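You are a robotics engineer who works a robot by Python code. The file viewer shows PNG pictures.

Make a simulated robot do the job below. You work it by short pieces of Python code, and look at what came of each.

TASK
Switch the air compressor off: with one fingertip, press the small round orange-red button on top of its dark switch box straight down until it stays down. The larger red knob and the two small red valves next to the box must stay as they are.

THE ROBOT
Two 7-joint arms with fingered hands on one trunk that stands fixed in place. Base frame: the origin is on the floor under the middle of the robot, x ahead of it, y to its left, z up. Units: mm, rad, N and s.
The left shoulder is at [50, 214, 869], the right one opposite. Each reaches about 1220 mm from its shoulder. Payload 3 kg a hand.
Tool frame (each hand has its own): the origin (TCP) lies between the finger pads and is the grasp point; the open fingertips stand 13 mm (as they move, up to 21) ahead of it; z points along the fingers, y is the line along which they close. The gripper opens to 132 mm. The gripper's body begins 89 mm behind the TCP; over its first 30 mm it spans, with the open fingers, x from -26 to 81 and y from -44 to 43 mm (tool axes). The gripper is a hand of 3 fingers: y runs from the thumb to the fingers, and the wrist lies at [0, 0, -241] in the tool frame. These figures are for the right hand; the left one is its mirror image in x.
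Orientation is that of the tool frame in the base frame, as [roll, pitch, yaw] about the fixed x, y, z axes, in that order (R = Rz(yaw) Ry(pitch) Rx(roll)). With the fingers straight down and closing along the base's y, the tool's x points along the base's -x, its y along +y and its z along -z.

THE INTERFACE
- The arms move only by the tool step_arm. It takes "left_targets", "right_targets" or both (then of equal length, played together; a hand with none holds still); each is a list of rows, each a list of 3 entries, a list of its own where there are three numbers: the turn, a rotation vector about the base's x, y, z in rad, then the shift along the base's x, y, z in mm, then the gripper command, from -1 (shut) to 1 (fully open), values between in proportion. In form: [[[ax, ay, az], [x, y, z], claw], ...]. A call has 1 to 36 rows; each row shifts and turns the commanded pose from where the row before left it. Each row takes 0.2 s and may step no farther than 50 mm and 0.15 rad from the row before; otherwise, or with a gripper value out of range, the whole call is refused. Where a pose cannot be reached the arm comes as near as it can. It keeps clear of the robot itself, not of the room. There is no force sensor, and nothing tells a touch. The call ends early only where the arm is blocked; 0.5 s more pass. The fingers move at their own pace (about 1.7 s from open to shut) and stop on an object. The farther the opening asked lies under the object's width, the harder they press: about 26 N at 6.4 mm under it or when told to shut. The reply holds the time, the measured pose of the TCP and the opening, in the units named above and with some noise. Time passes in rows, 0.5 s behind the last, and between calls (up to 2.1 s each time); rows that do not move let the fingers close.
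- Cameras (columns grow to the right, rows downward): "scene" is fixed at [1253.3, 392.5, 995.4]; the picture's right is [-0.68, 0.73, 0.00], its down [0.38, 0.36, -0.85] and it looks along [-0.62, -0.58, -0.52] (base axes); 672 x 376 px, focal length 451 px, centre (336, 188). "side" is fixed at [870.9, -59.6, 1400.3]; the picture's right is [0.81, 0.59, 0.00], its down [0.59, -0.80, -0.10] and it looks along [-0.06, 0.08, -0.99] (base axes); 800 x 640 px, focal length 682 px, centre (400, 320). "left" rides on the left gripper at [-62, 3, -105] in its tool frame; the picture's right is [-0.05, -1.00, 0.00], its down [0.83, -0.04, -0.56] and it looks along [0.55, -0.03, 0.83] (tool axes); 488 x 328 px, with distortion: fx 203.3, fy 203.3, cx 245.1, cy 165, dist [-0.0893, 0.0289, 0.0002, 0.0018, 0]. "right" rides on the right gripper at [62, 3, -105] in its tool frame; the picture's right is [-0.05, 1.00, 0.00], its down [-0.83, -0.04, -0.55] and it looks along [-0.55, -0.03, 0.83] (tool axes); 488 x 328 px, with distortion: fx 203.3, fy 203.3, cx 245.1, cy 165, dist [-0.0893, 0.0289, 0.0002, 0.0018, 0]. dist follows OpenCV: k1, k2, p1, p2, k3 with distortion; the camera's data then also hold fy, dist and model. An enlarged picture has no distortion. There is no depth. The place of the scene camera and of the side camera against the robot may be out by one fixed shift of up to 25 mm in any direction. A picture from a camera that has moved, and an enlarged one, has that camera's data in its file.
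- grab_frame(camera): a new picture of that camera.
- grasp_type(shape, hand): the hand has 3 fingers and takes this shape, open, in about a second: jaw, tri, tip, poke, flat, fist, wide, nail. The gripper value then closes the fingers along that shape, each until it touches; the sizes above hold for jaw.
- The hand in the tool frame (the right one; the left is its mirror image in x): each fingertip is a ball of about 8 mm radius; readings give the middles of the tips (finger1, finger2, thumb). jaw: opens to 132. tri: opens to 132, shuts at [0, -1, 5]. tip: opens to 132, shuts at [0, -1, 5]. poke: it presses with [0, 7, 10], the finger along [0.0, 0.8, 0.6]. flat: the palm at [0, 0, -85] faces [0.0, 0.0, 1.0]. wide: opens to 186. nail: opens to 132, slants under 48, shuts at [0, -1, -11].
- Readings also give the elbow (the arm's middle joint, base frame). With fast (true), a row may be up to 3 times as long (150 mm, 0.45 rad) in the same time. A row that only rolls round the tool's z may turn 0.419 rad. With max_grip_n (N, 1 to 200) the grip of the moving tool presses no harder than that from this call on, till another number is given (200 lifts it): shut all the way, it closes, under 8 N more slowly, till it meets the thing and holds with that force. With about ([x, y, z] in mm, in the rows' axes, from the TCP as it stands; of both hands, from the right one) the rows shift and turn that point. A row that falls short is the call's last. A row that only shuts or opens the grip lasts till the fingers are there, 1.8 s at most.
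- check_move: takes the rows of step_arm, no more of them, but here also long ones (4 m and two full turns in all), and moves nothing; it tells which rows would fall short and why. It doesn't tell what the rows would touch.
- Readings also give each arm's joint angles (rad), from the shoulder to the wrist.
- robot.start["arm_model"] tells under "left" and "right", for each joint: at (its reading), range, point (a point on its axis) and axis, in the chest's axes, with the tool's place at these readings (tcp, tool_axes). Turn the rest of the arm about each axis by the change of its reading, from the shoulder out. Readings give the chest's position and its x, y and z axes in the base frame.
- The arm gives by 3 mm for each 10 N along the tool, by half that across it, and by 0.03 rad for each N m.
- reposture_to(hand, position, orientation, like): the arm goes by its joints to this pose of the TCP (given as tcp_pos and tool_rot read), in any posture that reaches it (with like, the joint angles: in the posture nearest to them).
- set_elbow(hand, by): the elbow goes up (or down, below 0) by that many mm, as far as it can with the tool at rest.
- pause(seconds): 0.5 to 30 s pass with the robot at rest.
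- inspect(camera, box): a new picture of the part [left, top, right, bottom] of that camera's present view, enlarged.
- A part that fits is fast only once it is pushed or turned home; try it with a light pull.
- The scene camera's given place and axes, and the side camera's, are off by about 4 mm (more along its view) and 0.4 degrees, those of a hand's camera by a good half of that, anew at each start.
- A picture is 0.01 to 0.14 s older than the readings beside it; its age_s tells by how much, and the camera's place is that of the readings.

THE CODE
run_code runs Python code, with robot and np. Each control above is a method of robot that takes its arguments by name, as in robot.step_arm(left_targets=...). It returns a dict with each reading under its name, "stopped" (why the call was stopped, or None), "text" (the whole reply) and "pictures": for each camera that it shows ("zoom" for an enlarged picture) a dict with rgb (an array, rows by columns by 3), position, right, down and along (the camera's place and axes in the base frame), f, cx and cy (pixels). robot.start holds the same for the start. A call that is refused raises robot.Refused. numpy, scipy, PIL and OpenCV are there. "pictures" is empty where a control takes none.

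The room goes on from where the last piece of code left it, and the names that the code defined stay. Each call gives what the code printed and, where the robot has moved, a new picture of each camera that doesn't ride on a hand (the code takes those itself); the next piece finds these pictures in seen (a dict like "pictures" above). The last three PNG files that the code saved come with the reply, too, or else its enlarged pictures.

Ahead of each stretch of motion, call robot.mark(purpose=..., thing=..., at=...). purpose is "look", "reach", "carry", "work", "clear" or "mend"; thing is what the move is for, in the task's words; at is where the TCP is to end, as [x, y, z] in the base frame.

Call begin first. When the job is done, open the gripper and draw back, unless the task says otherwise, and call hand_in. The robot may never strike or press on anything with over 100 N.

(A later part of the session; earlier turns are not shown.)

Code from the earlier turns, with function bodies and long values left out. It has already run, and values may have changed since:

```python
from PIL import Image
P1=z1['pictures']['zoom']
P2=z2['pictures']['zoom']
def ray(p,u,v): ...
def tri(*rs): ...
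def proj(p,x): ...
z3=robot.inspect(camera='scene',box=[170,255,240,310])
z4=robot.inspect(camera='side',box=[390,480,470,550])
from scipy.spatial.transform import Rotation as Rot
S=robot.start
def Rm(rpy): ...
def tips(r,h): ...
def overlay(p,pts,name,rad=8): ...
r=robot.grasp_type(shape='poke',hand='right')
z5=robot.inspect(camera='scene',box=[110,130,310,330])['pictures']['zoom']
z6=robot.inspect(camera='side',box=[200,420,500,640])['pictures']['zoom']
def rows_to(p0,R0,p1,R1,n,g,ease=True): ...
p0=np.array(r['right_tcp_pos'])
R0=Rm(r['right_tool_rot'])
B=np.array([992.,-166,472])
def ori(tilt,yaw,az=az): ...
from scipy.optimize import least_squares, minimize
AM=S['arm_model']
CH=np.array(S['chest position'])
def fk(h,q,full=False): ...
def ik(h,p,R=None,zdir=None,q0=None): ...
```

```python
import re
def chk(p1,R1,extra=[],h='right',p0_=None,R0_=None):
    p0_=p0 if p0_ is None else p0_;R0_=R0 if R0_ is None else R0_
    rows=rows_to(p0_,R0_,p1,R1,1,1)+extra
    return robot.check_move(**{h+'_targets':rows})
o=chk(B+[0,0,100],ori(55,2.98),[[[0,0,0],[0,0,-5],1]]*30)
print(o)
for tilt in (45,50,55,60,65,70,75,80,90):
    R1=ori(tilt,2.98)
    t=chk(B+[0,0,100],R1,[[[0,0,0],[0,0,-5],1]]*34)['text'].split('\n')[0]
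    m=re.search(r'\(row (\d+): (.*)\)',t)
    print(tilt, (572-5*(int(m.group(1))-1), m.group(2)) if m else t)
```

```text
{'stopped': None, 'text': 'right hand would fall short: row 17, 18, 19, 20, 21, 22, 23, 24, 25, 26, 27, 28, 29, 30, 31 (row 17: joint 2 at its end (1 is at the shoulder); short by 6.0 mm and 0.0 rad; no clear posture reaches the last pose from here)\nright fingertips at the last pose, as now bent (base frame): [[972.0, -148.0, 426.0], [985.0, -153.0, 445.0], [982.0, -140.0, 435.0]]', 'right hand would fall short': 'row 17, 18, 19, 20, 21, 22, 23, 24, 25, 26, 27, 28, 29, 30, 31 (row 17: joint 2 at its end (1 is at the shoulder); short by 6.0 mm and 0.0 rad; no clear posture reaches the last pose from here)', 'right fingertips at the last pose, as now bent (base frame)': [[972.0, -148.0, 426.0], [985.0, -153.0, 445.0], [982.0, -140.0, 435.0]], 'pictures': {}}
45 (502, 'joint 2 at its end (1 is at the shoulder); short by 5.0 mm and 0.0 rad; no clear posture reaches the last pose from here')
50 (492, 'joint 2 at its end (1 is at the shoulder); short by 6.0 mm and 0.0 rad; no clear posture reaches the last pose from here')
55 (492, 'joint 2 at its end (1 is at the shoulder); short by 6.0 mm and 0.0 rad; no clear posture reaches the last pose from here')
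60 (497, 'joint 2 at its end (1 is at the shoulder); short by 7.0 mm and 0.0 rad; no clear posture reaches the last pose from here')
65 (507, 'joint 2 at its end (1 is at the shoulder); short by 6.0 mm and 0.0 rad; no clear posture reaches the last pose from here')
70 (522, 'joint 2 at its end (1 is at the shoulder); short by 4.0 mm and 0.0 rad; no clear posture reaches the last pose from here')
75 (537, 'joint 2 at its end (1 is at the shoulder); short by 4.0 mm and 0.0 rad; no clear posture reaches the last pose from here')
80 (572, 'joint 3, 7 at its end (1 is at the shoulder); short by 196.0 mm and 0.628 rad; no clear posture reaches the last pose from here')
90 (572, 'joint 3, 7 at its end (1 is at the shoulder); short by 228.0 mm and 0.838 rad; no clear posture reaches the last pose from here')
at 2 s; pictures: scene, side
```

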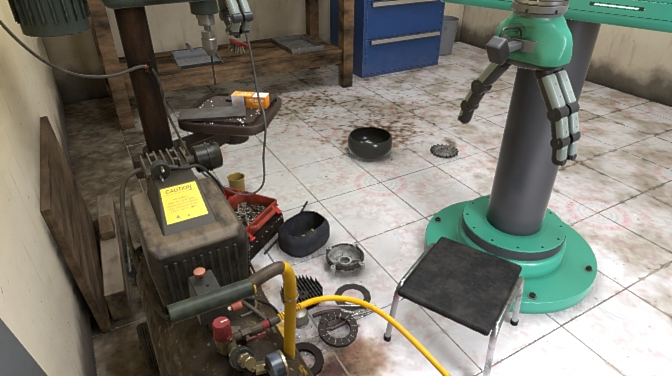

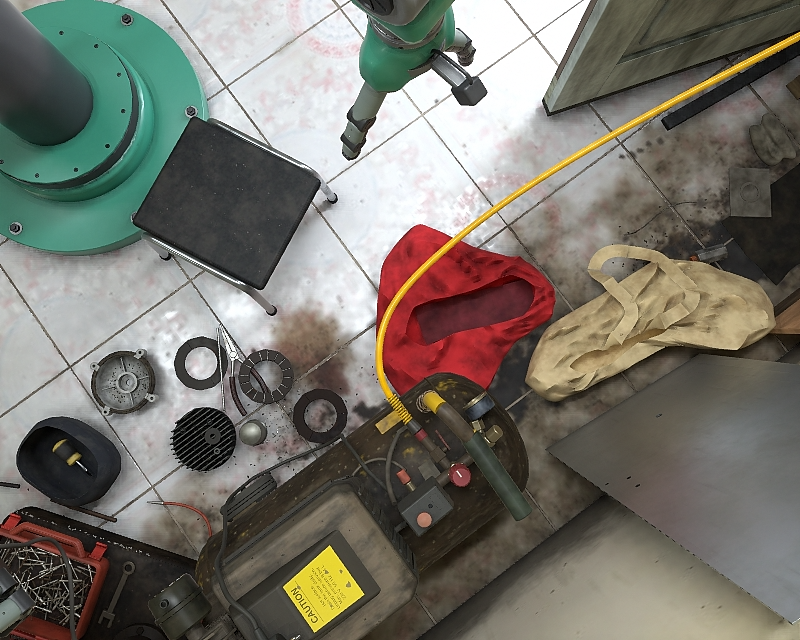

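```python
def short(p1,R1):
    pre=np.array(p1)-R1[:,2]*120+[0,0,40]
    rows=rows_to(p0,R0,pre,R1,6,1)+[[[0,0,0],(np.array(p1)-pre).tolist(),1]]
    t=robot.check_move(right_targets=rows)['text'].split('\n')[0]
    m=re.search(r'\(row (\d+): (.*)\)',t)
    return (m.group(1),m.group(2)) if m else t
for tilt in (45,52,58):
    for d in ([0,0,40],[0,0,35],[0,0,30],[0,0,25],[0,0,20],[0,0,10],[0,0,0],[0,0,-20],[-20,0,0],[-25,0,0],[-30,0,0],[-20,0,-20]):
        print(tilt,d,short(B+d,ori(tilt,2.98)))
```

```text
45 [0, 0, 40] every row is in reach
45 [0, 0, 35] every row is in reach
45 [0, 0, 30] ('7', 'joint 2 at its end (1 is at the shoulder); short by 4.0 mm and 0.0 rad; no clear posture reaches the last pose from here')
45 [0, 0, 25] ('7', 'joint 2 at its end (1 is at the shoulder); short by 6.0 mm and 0.0 rad; no clear posture reaches the last pose from here')
45 [0, 0, 20] ('7', 'joint 2 at its end (1 is at the shoulder); short by 8.0 mm and 0.0 rad; no clear posture reaches the last pose from here')
45 [0, 0, 10] ('7', 'joint 2 at its end (1 is at the shoulder); short by 15.0 mm and 0.0 rad; no clear posture reaches the last pose from here')
45 [0, 0, 0] ('7', 'joint 2 at its end (1 is at the shoulder); short by 20.0 mm and 0.0 rad; no clear posture reaches the last pose from here')
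45 [0, 0, -20] ('7', 'joint 2 at its end (1 is at the shoulder); short by 34.0 mm and 0.0 rad; no clear posture reaches the last pose from here')
45 [-20, 0, 0] ('7', 'joint 2 at its end (1 is at the shoulder); short by 5.0 mm and 0.0 rad; no clear posture reaches the last pose from here')
45 [-25, 0, 0] every row is in reach
45 [-30, 0, 0] every row is in reach
45 [-20, 0, -20] ('7', 'joint 2 at its end (1 is at the shoulder); short by 17.0 mm and 0.0 rad; no clear posture reaches the last pose from here')
52 [0, 0, 40] every row is in reach
52 [0, 0, 35] every row is in reach
52 [0, 0, 30] every row is in reach
52 [0, 0, 25] every row is in reach
52 [0, 0, 20] ('7', 'joint 2 at its end (1 is at the shoulder); short by 5.0 mm and 0.0 rad; no clear posture reaches the last pose from here')
52 [0, 0, 10] ('7', 'joint 2 at its end (1 is at the shoulder); short by 12.0 mm and 0.0 rad; no clear posture reaches the last pose from here')
52 [0, 0, 0] ('7', 'joint 2 at its end (1 is at the shoulder); short by 19.0 mm and 0.0 rad; no clear posture reaches the last pose from here')
52 [0, 0, -20] ('7', 'joint 2 at its end (1 is at the shoulder); short by 32.0 mm and 0.0 rad; no clear posture reaches the last pose from here')
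52 [-20, 0, 0] every row is in reach
52 [-25, 0, 0] every row is in reach
52 [-30, 0, 0] every row is in reach
52 [-20, 0, -20] ('7', 'joint 2 at its end (1 is at the shoulder); short by 15.0 mm and 0.0 rad; no clear posture reaches the last pose from here')
58 [0, 0, 40] every row is in reach
58 [0, 0, 35] every row is in reach
58 [0, 0, 30] every row is in reach
58 [0, 0, 25] ('7', 'joint 2 at its end (1 is at the shoulder); short by 3.0 mm and 0.0 rad; no clear posture reaches the last pose from here')
58 [0, 0, 20] ('7', 'joint 2 at its end (1 is at the shoulder); short by 6.0 mm and 0.0 rad; no clear posture reaches the last pose from here')
58 [0, 0, 10] ('7', 'joint 2 at its end (1 is at the shoulder); short by 13.0 mm and 0.0 rad; no clear posture reaches the last pose from here')
58 [0, 0, 0] ('7', 'joint 2 at its end (1 is at the shoulder); short by 20.0 mm and 0.0 rad; no clear posture reaches the last pose from here')
58 [0, 0, -20] ('7', 'joint 2 at its end (1 is at the shoulder); short by 33.0 mm and 0.0 rad; no clear posture reaches the last pose from here')
58 [-20, 0, 0] ('7', 'joint 2 at its end (1 is at the shoulder); short by 5.0 mm and 0.0 rad; no clear posture reaches the last pose from here')
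58 [-25, 0, 0] every row is in reach
58 [-30, 0, 0] every row is in reach
58 [-20, 0, -20] ('7', 'joint 2 at its end (1 is at the shoulder); short by 20.0 mm and 0.0 rad; no clear posture reaches the last pose from here')
at 2 s; pictures: scene, side
```

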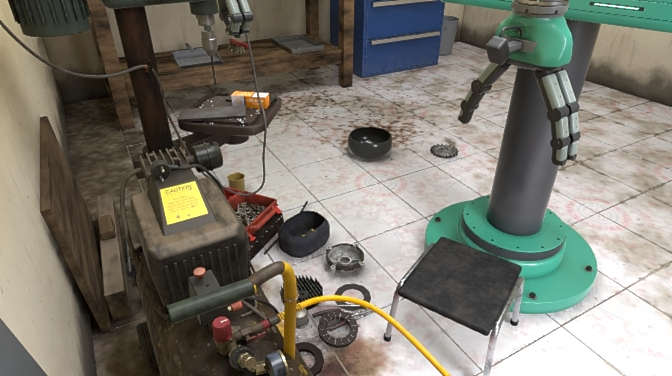

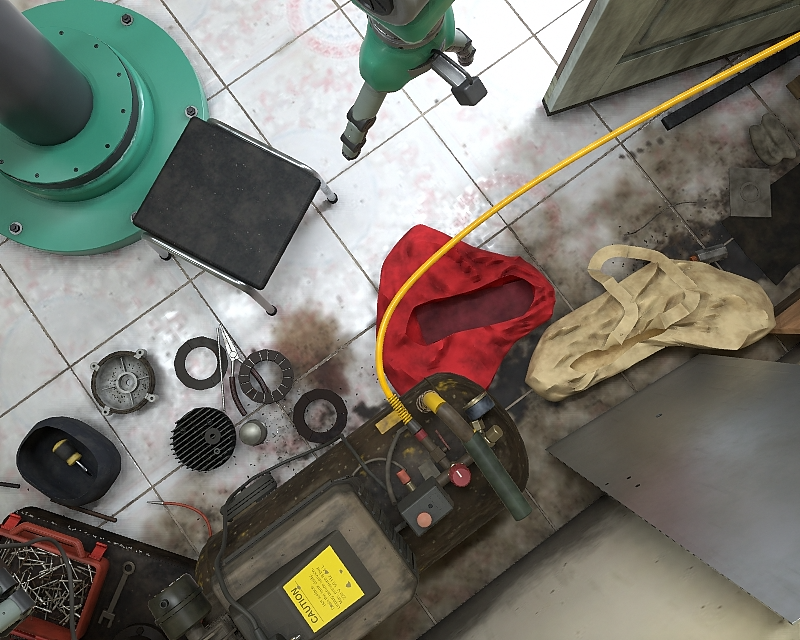

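```python
Z={}
Z['r1']=robot.inspect(camera='right',box=[230,0,400,130])['pictures']['zoom']
Z['l1']=robot.inspect(camera='left',box=[300,0,460,140])['pictures']['zoom']
Z['s1']=robot.inspect(camera='side',box=[80,290,440,500])['pictures']['zoom']
Z['c1']=robot.inspect(camera='scene',box=[260,225,420,376])['pictures']['zoom']
def up(p,k): return np.array(Image.fromarray(p['rgb']).resize((p['rgb'].shape[1]*k,p['rgb'].shape[0]*k),Image.LANCZOS))
Image.fromarray(np.vstack([up(Z['r1'],2),up(Z['l1'],2)])).save('rl.png')
Image.fromarray(up(Z['s1'],2)).save('s1.png');Image.fromarray(up(Z['c1'],2)).save('c1.png')
for k,p in Z.items(): print(k,{a:b for a,b in p.items() if a!='rgb'})
```

```text
r1 {'position': array([ 637.5, -415.2,  869.3]), 'right': array([0.21, 0.98, 0.  ]), 'down': array([ 0.81, -0.18,  0.55]), 'along': array([ 0.54, -0.12, -0.83]), 'f': 470.5, 'cx': 71.4, 'cy': 408.8, 'age_s': 0.052}
l1 {'position': array([763.2, 186.5, 846.7]), 'right': array([-0.11, -0.99, -0.  ]), 'down': array([-0.83,  0.09,  0.55]), 'along': array([-0.55,  0.06, -0.83]), 'f': 440.2, 'cx': -64.1, 'cy': 381.8, 'age_s': 0.023}
s1 {'position': array([ 870.9,  -59.6, 1400.3]), 'right': array([0.81, 0.59, 0.  ]), 'down': array([ 0.59, -0.8 , -0.1 ]), 'along': array([-0.06,  0.08, -0.99]), 'f': 1516.0, 'cx': 711.1, 'cy': 153.3, 'age_s': 0.102}
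c1 {'position': array([1253.3,  392.5,  995.4]), 'right': array([-0.68,  0.73,  0.  ]), 'down': array([ 0.38,  0.36, -0.85]), 'along': array([-0.62, -0.58, -0.52]), 'f': 1122.3, 'cx': 326.0, 'cy': -92.1, 'age_s': 0.049}
at 2 s; pictures: rl.png, s1.png, c1.png
```

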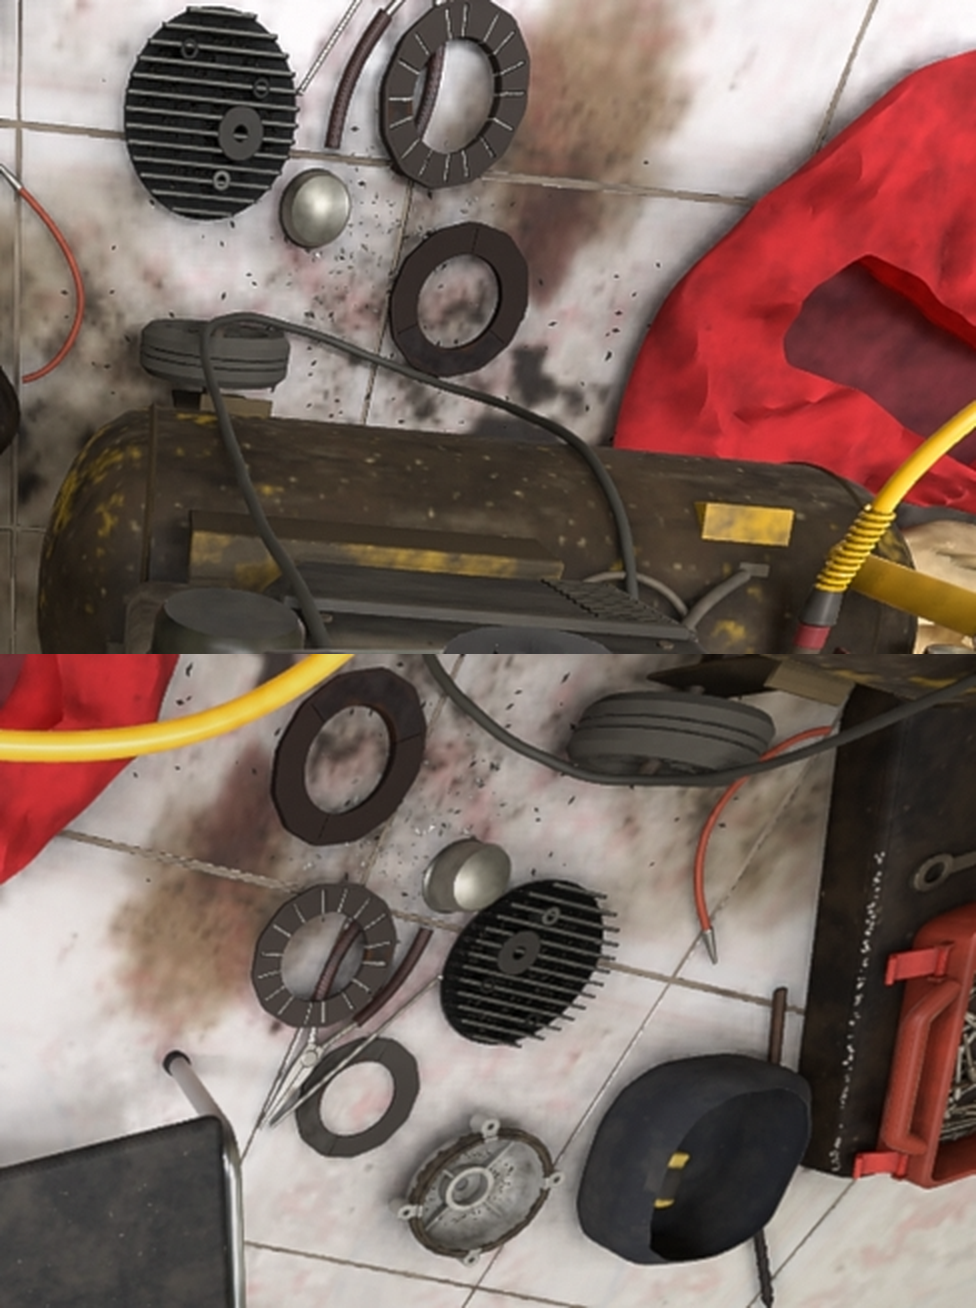

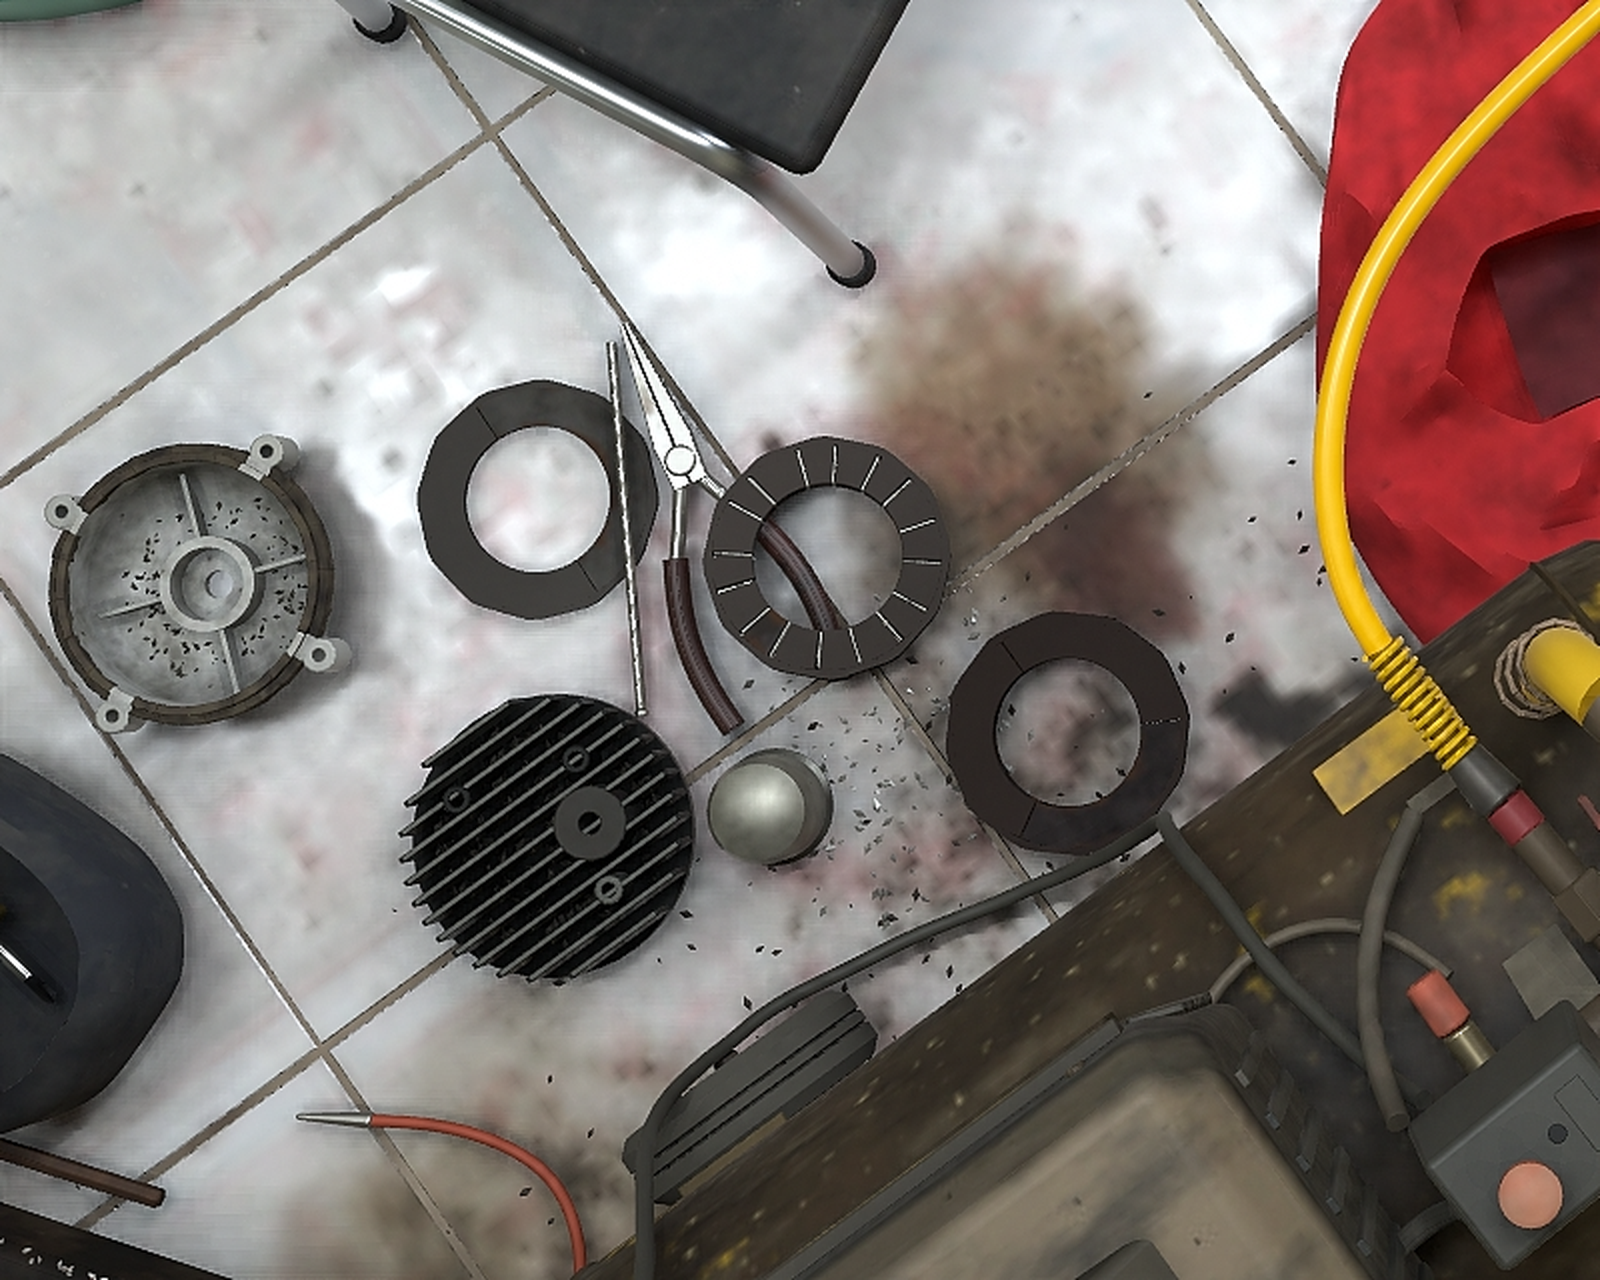

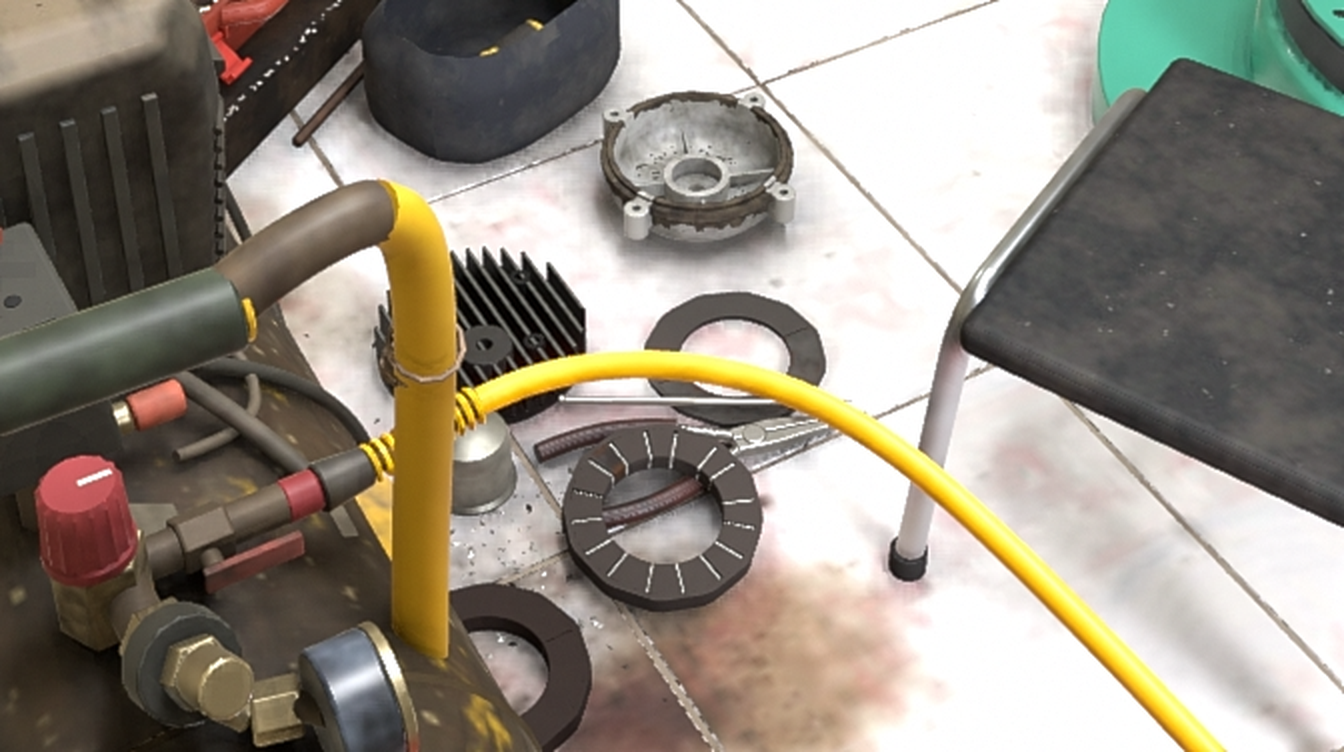

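```python
Z['sb']=dict(S['pictures']['side']);Z['cb']=dict(S['pictures']['scene'])
Z['z1']=P1;Z['z2']=P2;Z['z3']=z3['pictures']['zoom'];Z['z4']=z4['pictures']['zoom'];Z['z5']=z5;Z['z6']=z6
def mk(base,box,W,H):
    p=dict(S['pictures'][base]);k=min(W/(box[2]-box[0]),H/(box[3]-box[1]))
    p['f']*=k;p['cx']=W/2+(p['cx']-(box[0]+box[2])/2)*k;p['cy']=H/2+(p['cy']-(box[1]+box[3])/2)*k;return p
Z['a']=mk('scene',[440,70,610,175],672,376);Z['b']=mk('side',[320,10,500,170],800,640);Z['c']=mk('side',[0,520,130,640],800,640)
cam={'r1':0,'l1':1,'s1':2,'z2':2,'z4':2,'z6':2,'b':2,'c':2,'c1':3,'z1':3,'z3':3,'z5':3,'a':3}
h2=lambda k,u,v:(k,u/2,(v-(654 if k=='l1' else 0))/2)
obs={'hub':[h2('r1',241,133),h2('l1',519,953),h2('s1',590,823),h2('c1',486,345)],
'boss':[h2('r1',222,179),h2('l1',551,915),h2('s1',609,889)],
'boss2':[h2('r1',262,88),h2('l1',488,985),h2('s1',575,759),h2('c1',534,341)],
'tile':[h2('r1',19,124),h2('l1',671,981),h2('s1',320,1048)],
'tile2':[h2('l1',487,1287),h2('c1',758,83)],
'lug1':[h2('l1',490,1127),h2('s1',318,654),h2('c1',636,207)],
'lug2':[h2('l1',405,1212),h2('s1',267,451),h2('c1',784,192)],
'lug3':[h2('l1',470,1259),h2('s1',63,511),h2('c1',755,98)],
'lug4':[h2('l1',554,1180),h2('s1',114,716),h2('c1',614,117)],
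'stk1':[h2('r1',706,503),h2('s1',1313,771)],'stk2':[h2('r1',701,539),h2('s1',1342,813)],
'ring':[h2('r1',455,93),h2('l1',322,955),h2('s1',826,558),h2('c1',662,511)],
'btn':[('z3',299,110),('z4',349,365)],'dot':[('z3',353,208),('z4',404,238)],
'lab':[h2('z5',484,223),('z6',306,619)],'lab2':[h2('z5',616,192),('z6',222,498)]}
TL=tips(S,'left');TR=tips(S,'right')
known=[(TL[2],('a',123,173)),(TL[0],('a',453,322)),(TL[2],('b',168,570)),(TL[0],('b',622,196)),(TR[0],('c',272,178)),(TR[1],('c',365,278))]
names=list(obs)
def adj(p,c,x):
    Rr=Rot.from_rotvec(x[6*c+3:6*c+6]).as_matrix();q=dict(p)
    q['position']=np.array(p['position'])+x[6*c:6*c+3]+(x[24:27] if c>=2 else 0)
    for k in ('right','down','along'): q[k]=Rr@p[k]
    return q
def res(x):
    o=[];C={k:adj(Z[k],cam[k],x) for k in cam}
    for i,n in enumerate(names):
        X=x[27+3*i:30+3*i]
        for k,u,v in obs[n]: o+=list((proj(C[k],X)-[u,v])/0.9)
        if n.startswith('tile'): o.append(X[2]/1.)
    for X,(k,u,v) in known: o+=list((proj(C[k],X)-[u,v])/7)
    for c in range(4):
        s=(1.5,0.003) if c<2 else (3,0.005)
        o+=list(x[6*c:6*c+3]/s[0])+list(x[6*c+3:6*c+6]/s[1])
    return np.r_[o,x[24:27]/12]
x0=np.r_[np.zeros(27),np.concatenate([tri(*[ray(Z[k],u,v) for k,u,v in obs[n]])[0] for n in names])]
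sol=least_squares(res,x0,x_scale='jac');XS=sol.x
cov=np.linalg.inv(sol.jac.T@sol.jac);sd=np.sqrt(np.diag(cov))
print(sol.cost,len(sol.fun)-len(x0),XS[24:27]);print(XS[:24].reshape(4,6)*[1,1,1,57,57,57])
for i,n in enumerate(names): print(n,XS[27+3*i:30+3*i],sd[27+3*i:30+3*i])
```

```text
28.489053286767305 54 [ 2.27 12.5  -6.  ]
[[ 0.72  1.44 -0.27  0.18 -0.24  0.02]
 [-0.11 -0.14 -0.01  0.04  0.03  0.17]
 [ 2.51  2.56 -0.17  0.19  0.38  0.33]
 [-2.36 -1.78 -0.21  0.07  0.06  0.47]]
hub [ 622.55 -333.27   29.73] [1.83 1.88 2.71]
boss [ 647.33 -351.15   29.95] [1.82 1.95 3.34]
boss2 [ 600.1  -315.09   29.51] [1.85 1.86 2.71]
tile [ 581.07 -490.83   -0.11] [1.91 1.99 0.98]
tile2 [ 296.5  -408.05    0.  ] [2.85 2.72 0.99]
lug1 [ 481.26 -345.05   38.72] [2.18 2.12 3.24]
lug2 [ 405.83 -288.06   37.77] [2.37 2.07 3.36]
lug3 [ 349.47 -362.86   38.96] [2.54 2.28 3.5 ]
lug4 [ 423.53 -421.52   33.88] [2.35 2.35 3.42]
stk1 [ 869.21 -108.72  285.53] [1.35 1.23 3.02]
stk2 [ 886.78 -114.09  295.29] [1.35 1.22 3.  ]
ring [ 633.54 -178.73   18.52] [1.82 1.73 2.64]
btn [ 996.56 -159.28  471.43] [1.05 0.95 2.09]
dot [ 995.32 -142.53  448.93] [1.07 0.96 2.09]
lab [ 959.42 -334.3   541.92] [1.06 1.23 2.53]
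lab2 [ 897.05 -315.41  541.09] [0.99 1.13 2.42]
at 2 s; pictures: none, as the robot has not moved
```

```python
B=XS[27+3*names.index('btn'):][:3].copy()
az=np.arctan2(B[1]+214,B[0]-50)
def ori2(tilt,roll=0,daz=0):
    t=np.radians(tilt);a=az+np.radians(daz)
    z=np.array([np.sin(t)*np.cos(a),np.sin(t)*np.sin(a),-np.cos(t)])
    y=np.array([np.cos(t)*np.cos(a),np.cos(t)*np.sin(a),np.sin(t)])
    return np.c_[np.cross(y,z),y,z]@Rot.from_euler('z',roll,degrees=True).as_matrix()
def sv(p1,R1):
    s=short(p1,R1)
    if isinstance(s,str): return 'ok'
    m=re.search(r'short by ([\d.]+) mm and ([\d.]+)',s[1]);return f"r{s[0]}:{m.group(1)}/{m.group(2)}"
for tip in ([0,-38,14],[0,-58,11],[0,-75,4]):
  for tilt in (48,52,55,58,61,64,68):
    R1=ori2(tilt)
    print(tip,tilt,[sv(B+[-4,0,8-dz]-R1@np.array(tip),R1) for dz in (0,5,10,15,30)])
```

```text
[0, -38, 14] 48 ['r7:8.0/0.0', 'r7:10.0/0.0', 'r7:12.0/0.0', 'r7:17.0/0.0', 'r7:24.0/0.0']
[0, -38, 14] 52 ['r7:8.0/0.0', 'r7:10.0/0.0', 'r7:11.0/0.0', 'r7:13.0/0.0', 'r7:18.0/0.0']
[0, -38, 14] 55 ['ok', 'r7:3.0/0.0', 'r7:6.0/0.0', 'r7:9.0/0.0', 'r7:19.0/0.0']
[0, -38, 14] 58 ['ok', 'ok', 'r7:5.0/0.0', 'r7:8.0/0.0', 'r7:18.0/0.0']
[0, -38, 14] 61 ['ok', 'r7:4.0/0.0', 'r7:8.0/0.0', 'r7:12.0/0.0', 'r7:23.0/0.0']
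[0, -38, 14] 64 ['r7:8.0/0.0', 'r7:12.0/0.0', 'r7:14.0/0.017', 'r7:20.0/0.0', 'r7:32.0/0.0']
[0, -38, 14] 68 ['r7:25.0/0.0', 'r7:25.0/0.017', 'r7:33.0/0.0', 'r7:37.0/0.017', 'r7:49.0/0.017']
[0, -58, 11] 48 ['r7:16.0/0.0', 'r7:19.0/0.0', 'r7:21.0/0.0', 'r7:22.0/0.0', 'r7:31.0/0.0']
[0, -58, 11] 52 ['r7:22.0/0.0', 'r7:22.0/0.0', 'r7:24.0/0.0', 'r7:23.0/0.0', 'r7:24.0/0.0']
[0, -58, 11] 55 ['ok', 'r7:4.0/0.0', 'r7:7.0/0.0', 'r7:11.0/0.0', 'r7:20.0/0.0']
[0, -58, 11] 58 ['ok', 'r7:5.0/0.0', 'r7:6.0/0.0', 'r7:9.0/0.0', 'r7:18.0/0.0']
[0, -58, 11] 61 ['ok', 'ok', 'r7:5.0/0.0', 'r7:9.0/0.0', 'r7:19.0/0.0']
[0, -58, 11] 64 ['ok', 'r7:7.0/0.0', 'r7:10.0/0.0', 'r7:13.0/0.0', 'r7:25.0/0.0']
[0, -58, 11] 68 ['r7:13.0/0.017', 'r7:19.0/0.0', 'r7:23.0/0.0', 'r7:25.0/0.017', 'r7:42.0/0.0']
[0, -75, 4] 48 ['r7:28.0/0.0', 'r7:30.0/0.0', 'r7:32.0/0.0', 'r7:35.0/0.0', 'r7:44.0/0.0']
[0, -75, 4] 52 ['r7:17.0/0.0', 'r7:20.0/0.0', 'r7:22.0/0.0', 'r7:24.0/0.0', 'r7:47.0/0.0']
[0, -75, 4] 55 ['r7:17.0/0.0', 'r7:19.0/0.0', 'r7:21.0/0.0', 'r7:22.0/0.0', 'r7:26.0/0.0']
[0, -75, 4] 58 ['r7:6.0/0.0', 'r7:9.0/0.0', 'r7:11.0/0.0', 'r7:17.0/0.0', 'r7:23.0/0.0']
[0, -75, 4] 61 ['r7:5.0/0.0', 'r7:6.0/0.0', 'r7:9.0/0.0', 'r7:12.0/0.0', 'r7:22.0/0.0']
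[0, -75, 4] 64 ['r7:4.0/0.0', 'r7:7.0/0.0', 'r7:11.0/0.0', 'r7:14.0/0.0', 'r7:25.0/0.0']
[0, -75, 4] 68 ['r7:12.0/0.0', 'r7:14.0/0.017', 'r7:20.0/0.0', 'r7:24.0/0.0', 'r7:36.0/0.0']
at 2 s; pictures: scene, side
```

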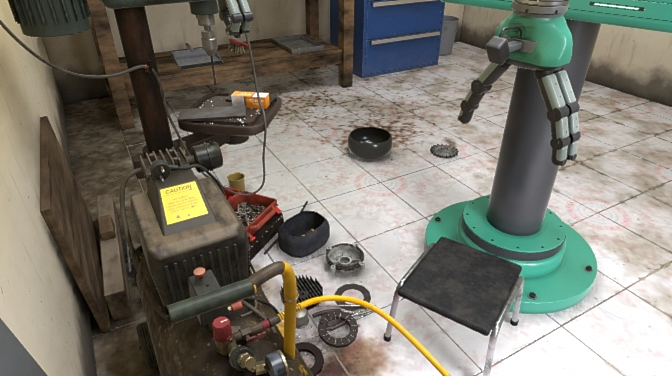

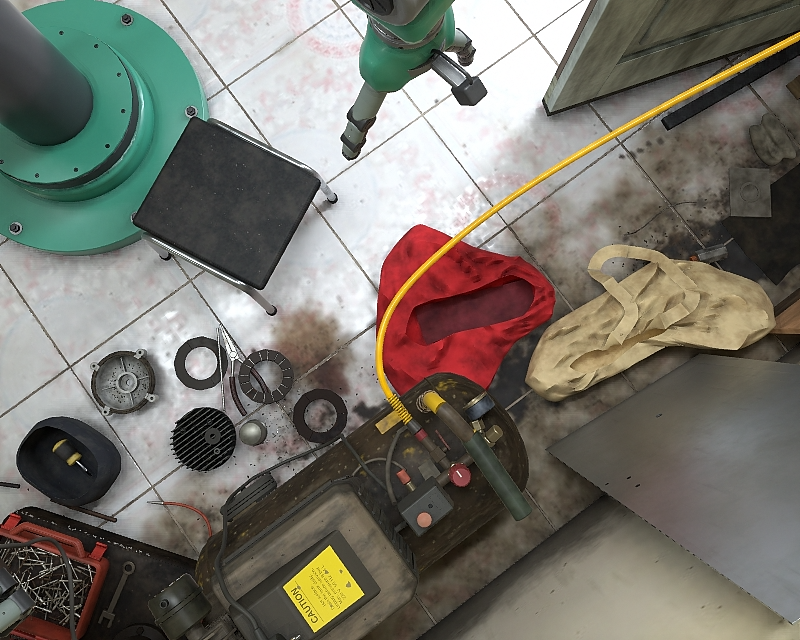

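```python
robot.mark(purpose='reach',thing='orange-red button on the switch box',at=[940,-163,545])
r=robot.grasp_type(shape='flat',hand='right')
print(r['text'])
g=robot.grab_frame(camera='right');H0=g['pictures']['right']
Image.fromarray(up(H0,2)).save('h0.png')
a=robot.inspect(camera='scene',box=[190,0,290,60])['pictures']['zoom']
overlay(adj(a,3,XS),tips(r,'right'),'a.png')
```

```text
time: 2.5
left_tcp_pos: [700.6, 193.1, 741.0]
left_tool_rot: [-3.141, -0.001, 2.982]
left_grip_width: 131.7
left_shape: jaw
left_fingertips: [[-11.8, 74.7, 4.7], [11.9, 74.5, 5.3], [-0.3, -75.2, 3.8]]
left_joint angles: [-0.026, 0.323, -0.003, 0.319, 0.005, 0.297, 1.438]
left_elbow: [527.6, 200.3, 1204.5]
right_tcp_pos: [698.5, -429.0, 762.5]
right_tool_rot: [3.141, -0.001, 2.981]
right_grip_width: 126.2
right_shape: flat
right_fingertips: [[11.4, 12.0, 13.9], [-11.5, 12.7, 14.1], [0.2, 20.2, 2.6]]
right_joint angles: [0.471, 0.339, -0.126, 0.267, 0.152, 0.351, -1.74]
right_elbow: [512.1, -364.7, 1204.4]
chest position: [-0.6, -0.2, 953.9]
chest axes: [[1.0, 0.0, 0.0], [0.0, 1.0, 0.0], [0.0, 0.0, 1.0]]
at 2 s; pictures: scene, side, h0.png, a.png
```

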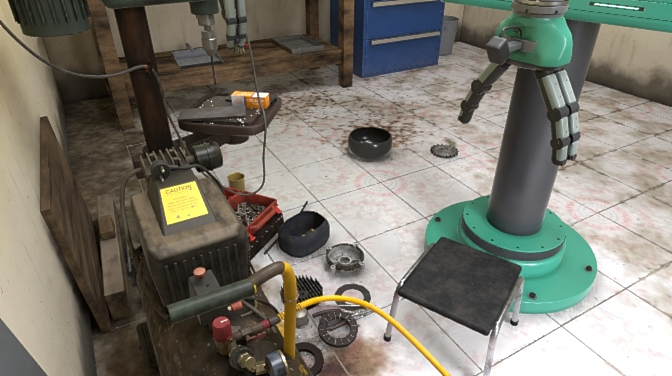

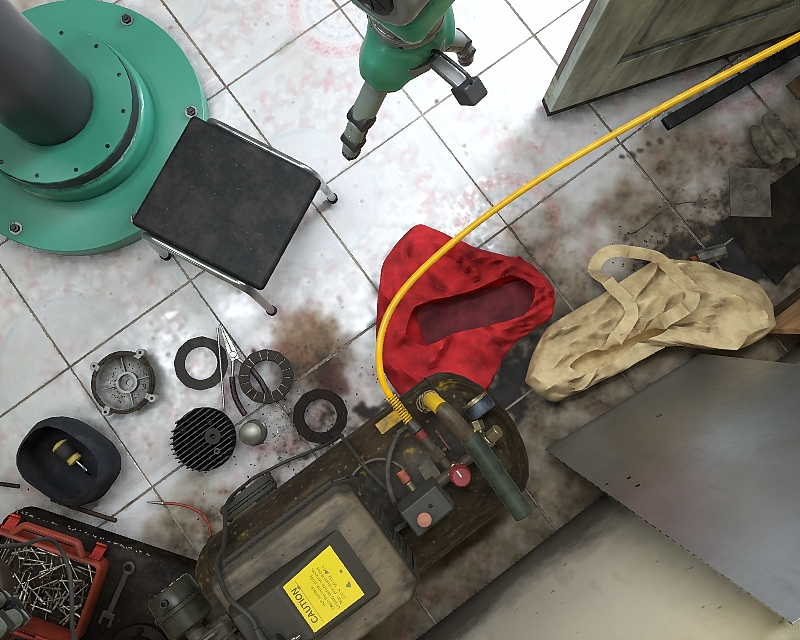

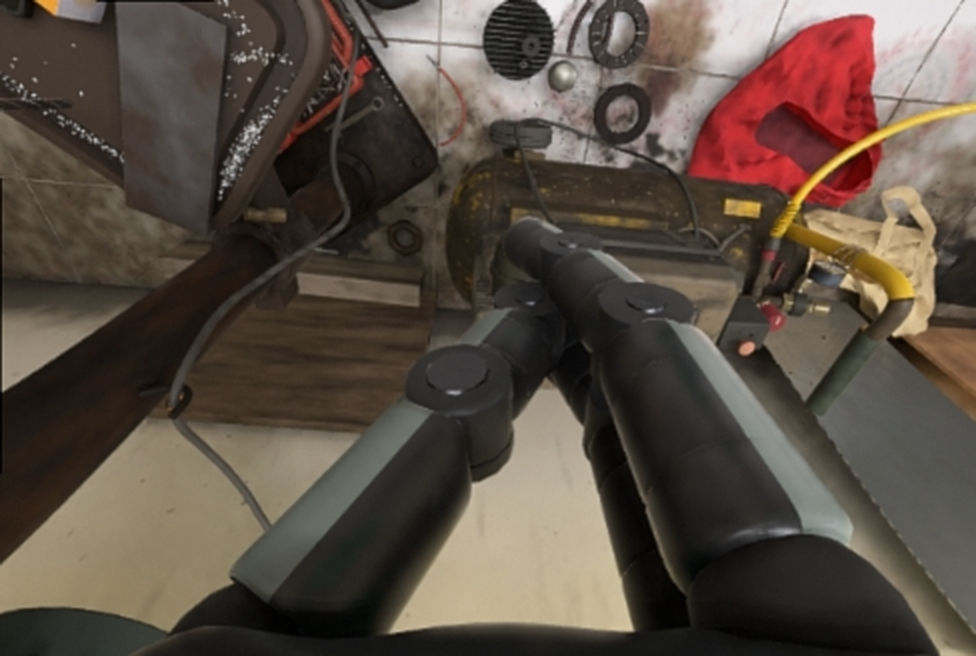

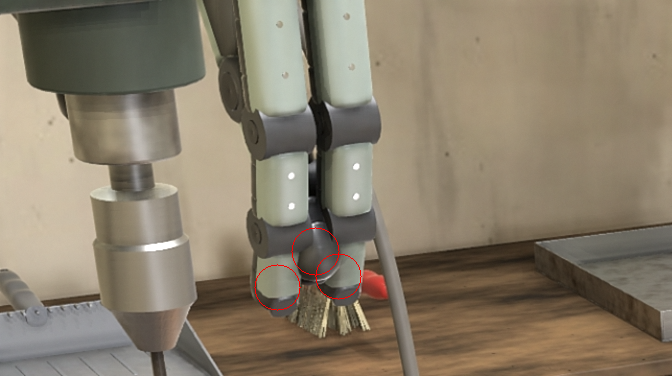

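```python
p0=np.array(r['right_tcp_pos']);R0=Rm(r['right_tool_rot'])
TH=np.array([0,-57,10.4]);G=0.45
R1=ori2(60)
rad=np.array([np.cos(az),np.sin(az),0]);UP=np.array([0,0,1.])
p1=B-30*rad+45*UP-R1@TH
rows=rows_to(p0,R0,p1,R1,17,G)
for i,w in enumerate(rows): w[2]=float(1-(1-G)*min(1,(i+1)/10))
print(p1,max(np.linalg.norm(w[0]) for w in rows),max(np.linalg.norm(w[1]) for w in rows))
p,R=p0.copy(),R0.copy()
for w in rows:
    p=p+w[1];R=Rot.from_rotvec(w[0]).as_matrix()@R
    print(np.round(p),'thumb',np.round(p+R@[0,-66,14]),'fing',np.round(p+R@[0,66,14]),'cam',np.round(p+R@[81,0,-89]),'wrist',np.round(p+R@[0,0,-241]))
ex=[[[0,0,0],(8*rad-10*UP).tolist(),G]]*3+[[[0,0,0],[0,0,-2],G]]*12
print(robot.check_move(right_targets=rows+ex)['text'])
```

```text
[ 986.07 -159.88  570.99] 0.12529769569765126 33.08517514826914
[ 708. -420.  756.] thumb [ 695. -484.  740.] fing [ 722. -355.  744.] cam [ 626. -406.  843.] wrist [ 701. -426.  997.]
[ 720. -409.  748.] thumb [ 705. -472.  729.] fing [ 738. -344.  739.] cam [ 636. -393.  833.] wrist [ 705. -422.  988.]
[ 735. -395.  738.] thumb [ 716. -456.  717.] fing [ 756. -332.  732.] cam [ 648. -378.  820.] wrist [ 708. -416.  977.]
[ 751. -380.  727.] thumb [ 730. -439.  702.] fing [ 777. -318.  725.] cam [ 662. -360.  806.] wrist [ 711. -409.  963.]
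[ 769. -363.  715.] thumb [ 745. -418.  686.] fing [ 800. -303.  717.] cam [ 678. -339.  790.] wrist [ 715. -399.  947.]
[ 789. -344.  702.] thumb [ 762. -396.  669.] fing [ 825. -287.  709.] cam [ 696. -317.  773.] wrist [ 718. -387.  928.]
[ 810. -325.  688.] thumb [ 780. -372.  651.] fing [ 850. -272.  701.] cam [ 715. -293.  755.] wrist [ 721. -373.  907.]
[ 831. -305.  674.] thumb [ 800. -347.  632.] fing [ 875. -256.  692.] cam [ 736. -267.  737.] wrist [ 725. -356.  884.]
[ 853. -284.  660.] thumb [ 821. -321.  613.] fing [ 900. -241.  683.] cam [ 757. -242.  718.] wrist [ 729. -336.  859.]
[ 875. -264.  645.] thumb [ 843. -296.  595.] fing [ 923. -227.  674.] cam [ 779. -216.  701.] wrist [ 734. -315.  834.]
[ 895. -245.  631.] thumb [ 864. -270.  577.] fing [ 945. -213.  665.] cam [ 801. -191.  684.] wrist [ 739. -292.  808.]
[ 915. -226.  618.] thumb [ 885. -247.  561.] fing [ 965. -201.  656.] cam [ 823. -167.  668.] wrist [ 745. -269.  783.]
[ 933. -209.  606.] thumb [ 905. -224.  547.] fing [ 983. -190.  647.] cam [ 843. -146.  654.] wrist [ 752. -246.  760.]
[ 950. -194.  595.] thumb [ 923. -204.  534.] fing [ 999. -179.  639.] cam [ 862. -126.  642.] wrist [ 759. -224.  739.]
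[ 964. -180.  585.] thumb [ 940. -187.  523.] fing [1012. -171.  632.] cam [ 879. -109.  631.] wrist [ 766. -204.  720.]
[ 976. -169.  577.] thumb [ 954. -173.  514.] fing [1023. -163.  626.] cam [893. -95. 622.] wrist [ 772. -186.  704.]
[ 986. -160.  571.] thumb [ 965. -161.  507.] fing [1031. -157.  621.] cam [904. -83. 615.] wrist [ 778. -172.  691.]
right hand would fall short: row 28, 31 (row 28: joint 2, 5 at its end (1 is at the shoulder); short by 4.0 mm and 0.0 rad; no clear posture reaches the last pose from here)
right fingertips at the last pose, as now bent (base frame): [[1028.0, -145.0, 521.0], [1029.0, -169.0, 521.0], [1023.0, -157.0, 533.0]]
at 2 s; pictures: scene, side
```

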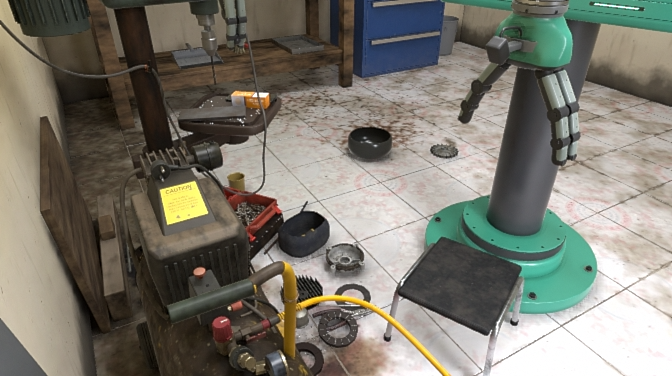

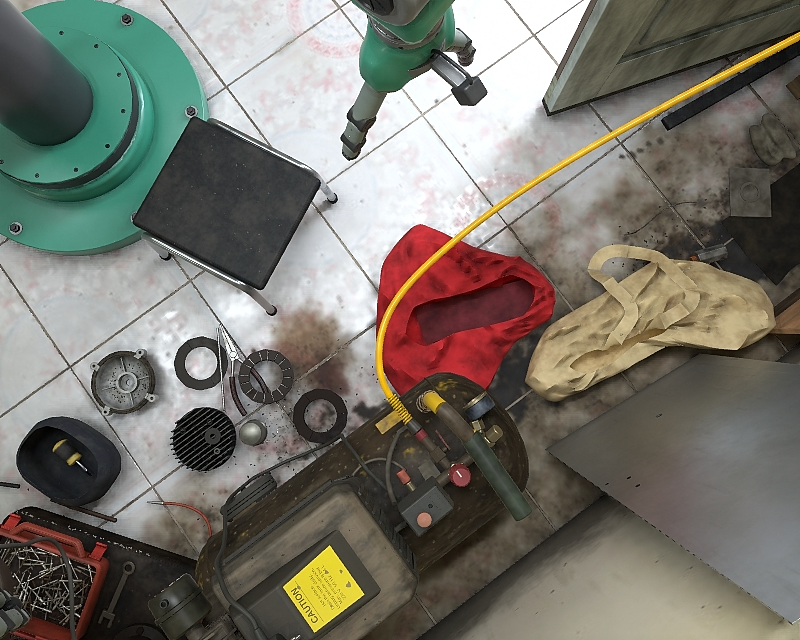

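```python
def path(p0,R0,p1,R1,n,G,lead=1.0,zl=1.3,tl=1.0):
    t=np.linspace(0,1,n+1);s=0.4*t+0.6*(0.5-0.5*np.cos(np.pi*t))
    z0,z1=R0[:,2],R1[:,2];sw=np.cross(z0,z1);sw=sw/np.linalg.norm(sw)*np.arccos(z0@z1)
    tw=Rot.from_matrix(R0.T@Rot.from_rotvec(-sw).as_matrix()@R1).as_rotvec()
    Ps=[p0+(p1-p0)*np.array([a,1-(1-a)**lead,a**zl]) for a in s]
    Rs=[Rot.from_rotvec(sw*a**tl).as_matrix()@R0@Rot.from_rotvec(tw*a).as_matrix() for a in s]
    return [[Rot.from_matrix(Rs[i+1]@Rs[i].T).as_rotvec().tolist(),(Ps[i+1]-Ps[i]).tolist(),float(1-(1-G)*min(1,(i+1)/10))] for i in range(n)]
for TH_,tilt in (([0,-45,12],55),([0,-45,12],57),([0,-52,11.3],57),([0,-52,11.3],59),([0,-57,10.4],60)):
  for lead in (1.0,1.6):
    R1=ori2(tilt);p1=B-30*rad+45*UP-R1@np.array(TH_)
    rows=path(p0,R0,p1,R1,17,G,lead=lead)
    ex=[[[0,0,0],(12*rad-15*UP).tolist(),G]]*2+[[[0,0,0],[0,0,-7],G]]+[[[0,0,0],[0,0,-2],G]]*14
    print(TH_,tilt,lead,robot.check_move(right_targets=rows+ex)['text'].split('\n')[0].replace('no clear posture reaches the last pose from here',''))
print('row 20 = ball touches; depth = 2*(row-20)')
```

```text
[0, -45, 12] 55 1.0 right hand would fall short: row 24, 31 (row 24: joint 2, 5 at its end (1 is at the shoulder); short by 3.0 mm and 0.0 rad; )
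[0, -45, 12] 55 1.6 right hand would fall short: row 27, 30 (row 27: joint 2 at its end (1 is at the shoulder); short by 4.0 mm and 0.0 rad; )
[0, -45, 12] 57 1.0 right hand would fall short: row 25, 28, 31, 34 (row 25: joint 2, 5 at its end (1 is at the shoulder); short by 4.0 mm and 0.0 rad; )
[0, -45, 12] 57 1.6 right hand would fall short: row 25, 28, 31, 34 (row 25: joint 2, 5 at its end (1 is at the shoulder); short by 4.0 mm and 0.0 rad; )
[0, -52, 11.3] 57 1.0 right hand would fall short: row 25, 27, 29, 33 (row 25: joint 2, 5 at its end (1 is at the shoulder); short by 4.0 mm and 0.0 rad; )
[0, -52, 11.3] 57 1.6 right hand would fall short: row 25, 28, 31 (row 25: joint 2 at its end (1 is at the shoulder); short by 3.0 mm and 0.0 rad; )
[0, -52, 11.3] 59 1.0 right hand would fall short: row 25, 28, 31, 34 (row 25: joint 2, 5 at its end (1 is at the shoulder); short by 4.0 mm and 0.0 rad; )
[0, -52, 11.3] 59 1.6 right hand would fall short: row 25, 28, 31, 34 (row 25: joint 2, 5 at its end (1 is at the shoulder); short by 4.0 mm and 0.0 rad; )
[0, -57, 10.4] 60 1.0 right hand would fall short: row 26, 29 (row 26: joint 2 at its end (1 is at the shoulder); short by 4.0 mm and 0.0 rad; )
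[0, -57, 10.4] 60 1.6 right hand would fall short: row 26, 29 (row 26: joint 2 at its end (1 is at the shoulder); short by 4.0 mm and 0.0 rad; )
row 20 = ball touches; depth = 2*(row-20)
at 2 s; pictures: scene, side
```

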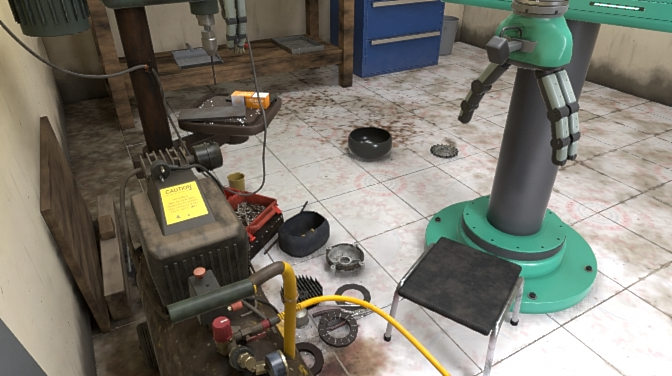

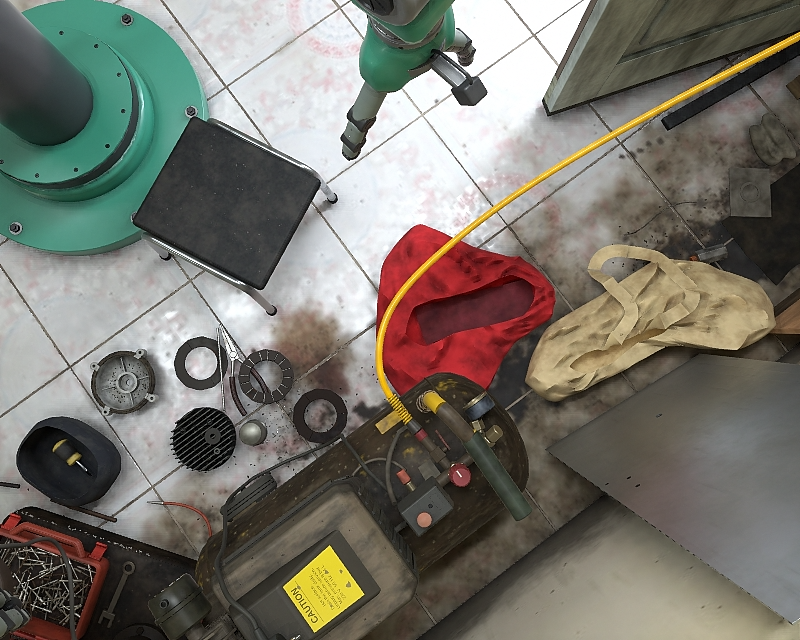

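```python
R1=ori2(60);p1=B-30*rad+45*UP-R1@TH
robot.mark(purpose='reach',thing='orange-red button on the switch box',at=p1.round().tolist())
r=robot.grasp_type(shape='jaw',hand='right')
print(r['right_fingertips'],r['right_grip_width'])
tp=np.array(r['right_fingertips'])
if tp[2,1]<-60:
    rows=path(p0,R0,p1,R1,17,G,lead=1.6)
    r=robot.step_arm(right_targets=rows)
    print(r['text'])
    print('aim',p1,Rot.from_matrix(R1).as_euler('xyz'),'tips',tips(r,'right'))
    H1=robot.grab_frame(camera='right')['pictures']['right']
    Image.fromarray(up(H1,2)).save('h1.png')
```

```text
[[12.5, 67.7, 8.1], [-11.8, 68.5, 7.8], [0.0, -70.8, 5.7]] 132.0
time: 7.8
left_tcp_pos: [700.6, 192.6, 741.1]
left_tool_rot: [-3.141, -0.001, 2.982]
left_grip_width: 131.7
left_shape: jaw
left_fingertips: [[-11.8, 74.7, 4.7], [11.9, 74.5, 5.3], [-0.3, -75.2, 3.8]]
left_joint angles: [-0.026, 0.323, -0.005, 0.319, 0.007, 0.297, 1.438]
left_elbow: [527.9, 197.4, 1207.5]
right_tcp_pos: [986.2, -160.2, 571.2]
right_tool_rot: [2.099, 0.0, 1.625]
right_grip_width: 93.2
right_shape: jaw
right_fingertips: [[12.2, 55.0, 5.2], [-12.2, 55.3, 4.7], [0.2, -57.6, 4.0]]
right_joint angles: [-0.66, 0.654, 0.38, 0.089, 2.155, 0.093, -1.997]
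right_elbow: [536.3, -131.4, 858.1]
right joints allow a turn about the tool's z of: [5.76, -1.047]
chest position: [-0.6, -0.2, 953.9]
chest axes: [[1.0, 0.0, 0.0], [0.0, 1.0, 0.0], [0.0, 0.0, 1.0]]
aim [ 986.07 -159.88  570.99] [2.09 0.   1.63] tips [array([1017.7 , -146.27,  616.08]), array([1018.74, -170.65,  616.59]), array([ 960.65, -161.39,  519.43])]
at 8 s; pictures: scene, side, h1.png
```

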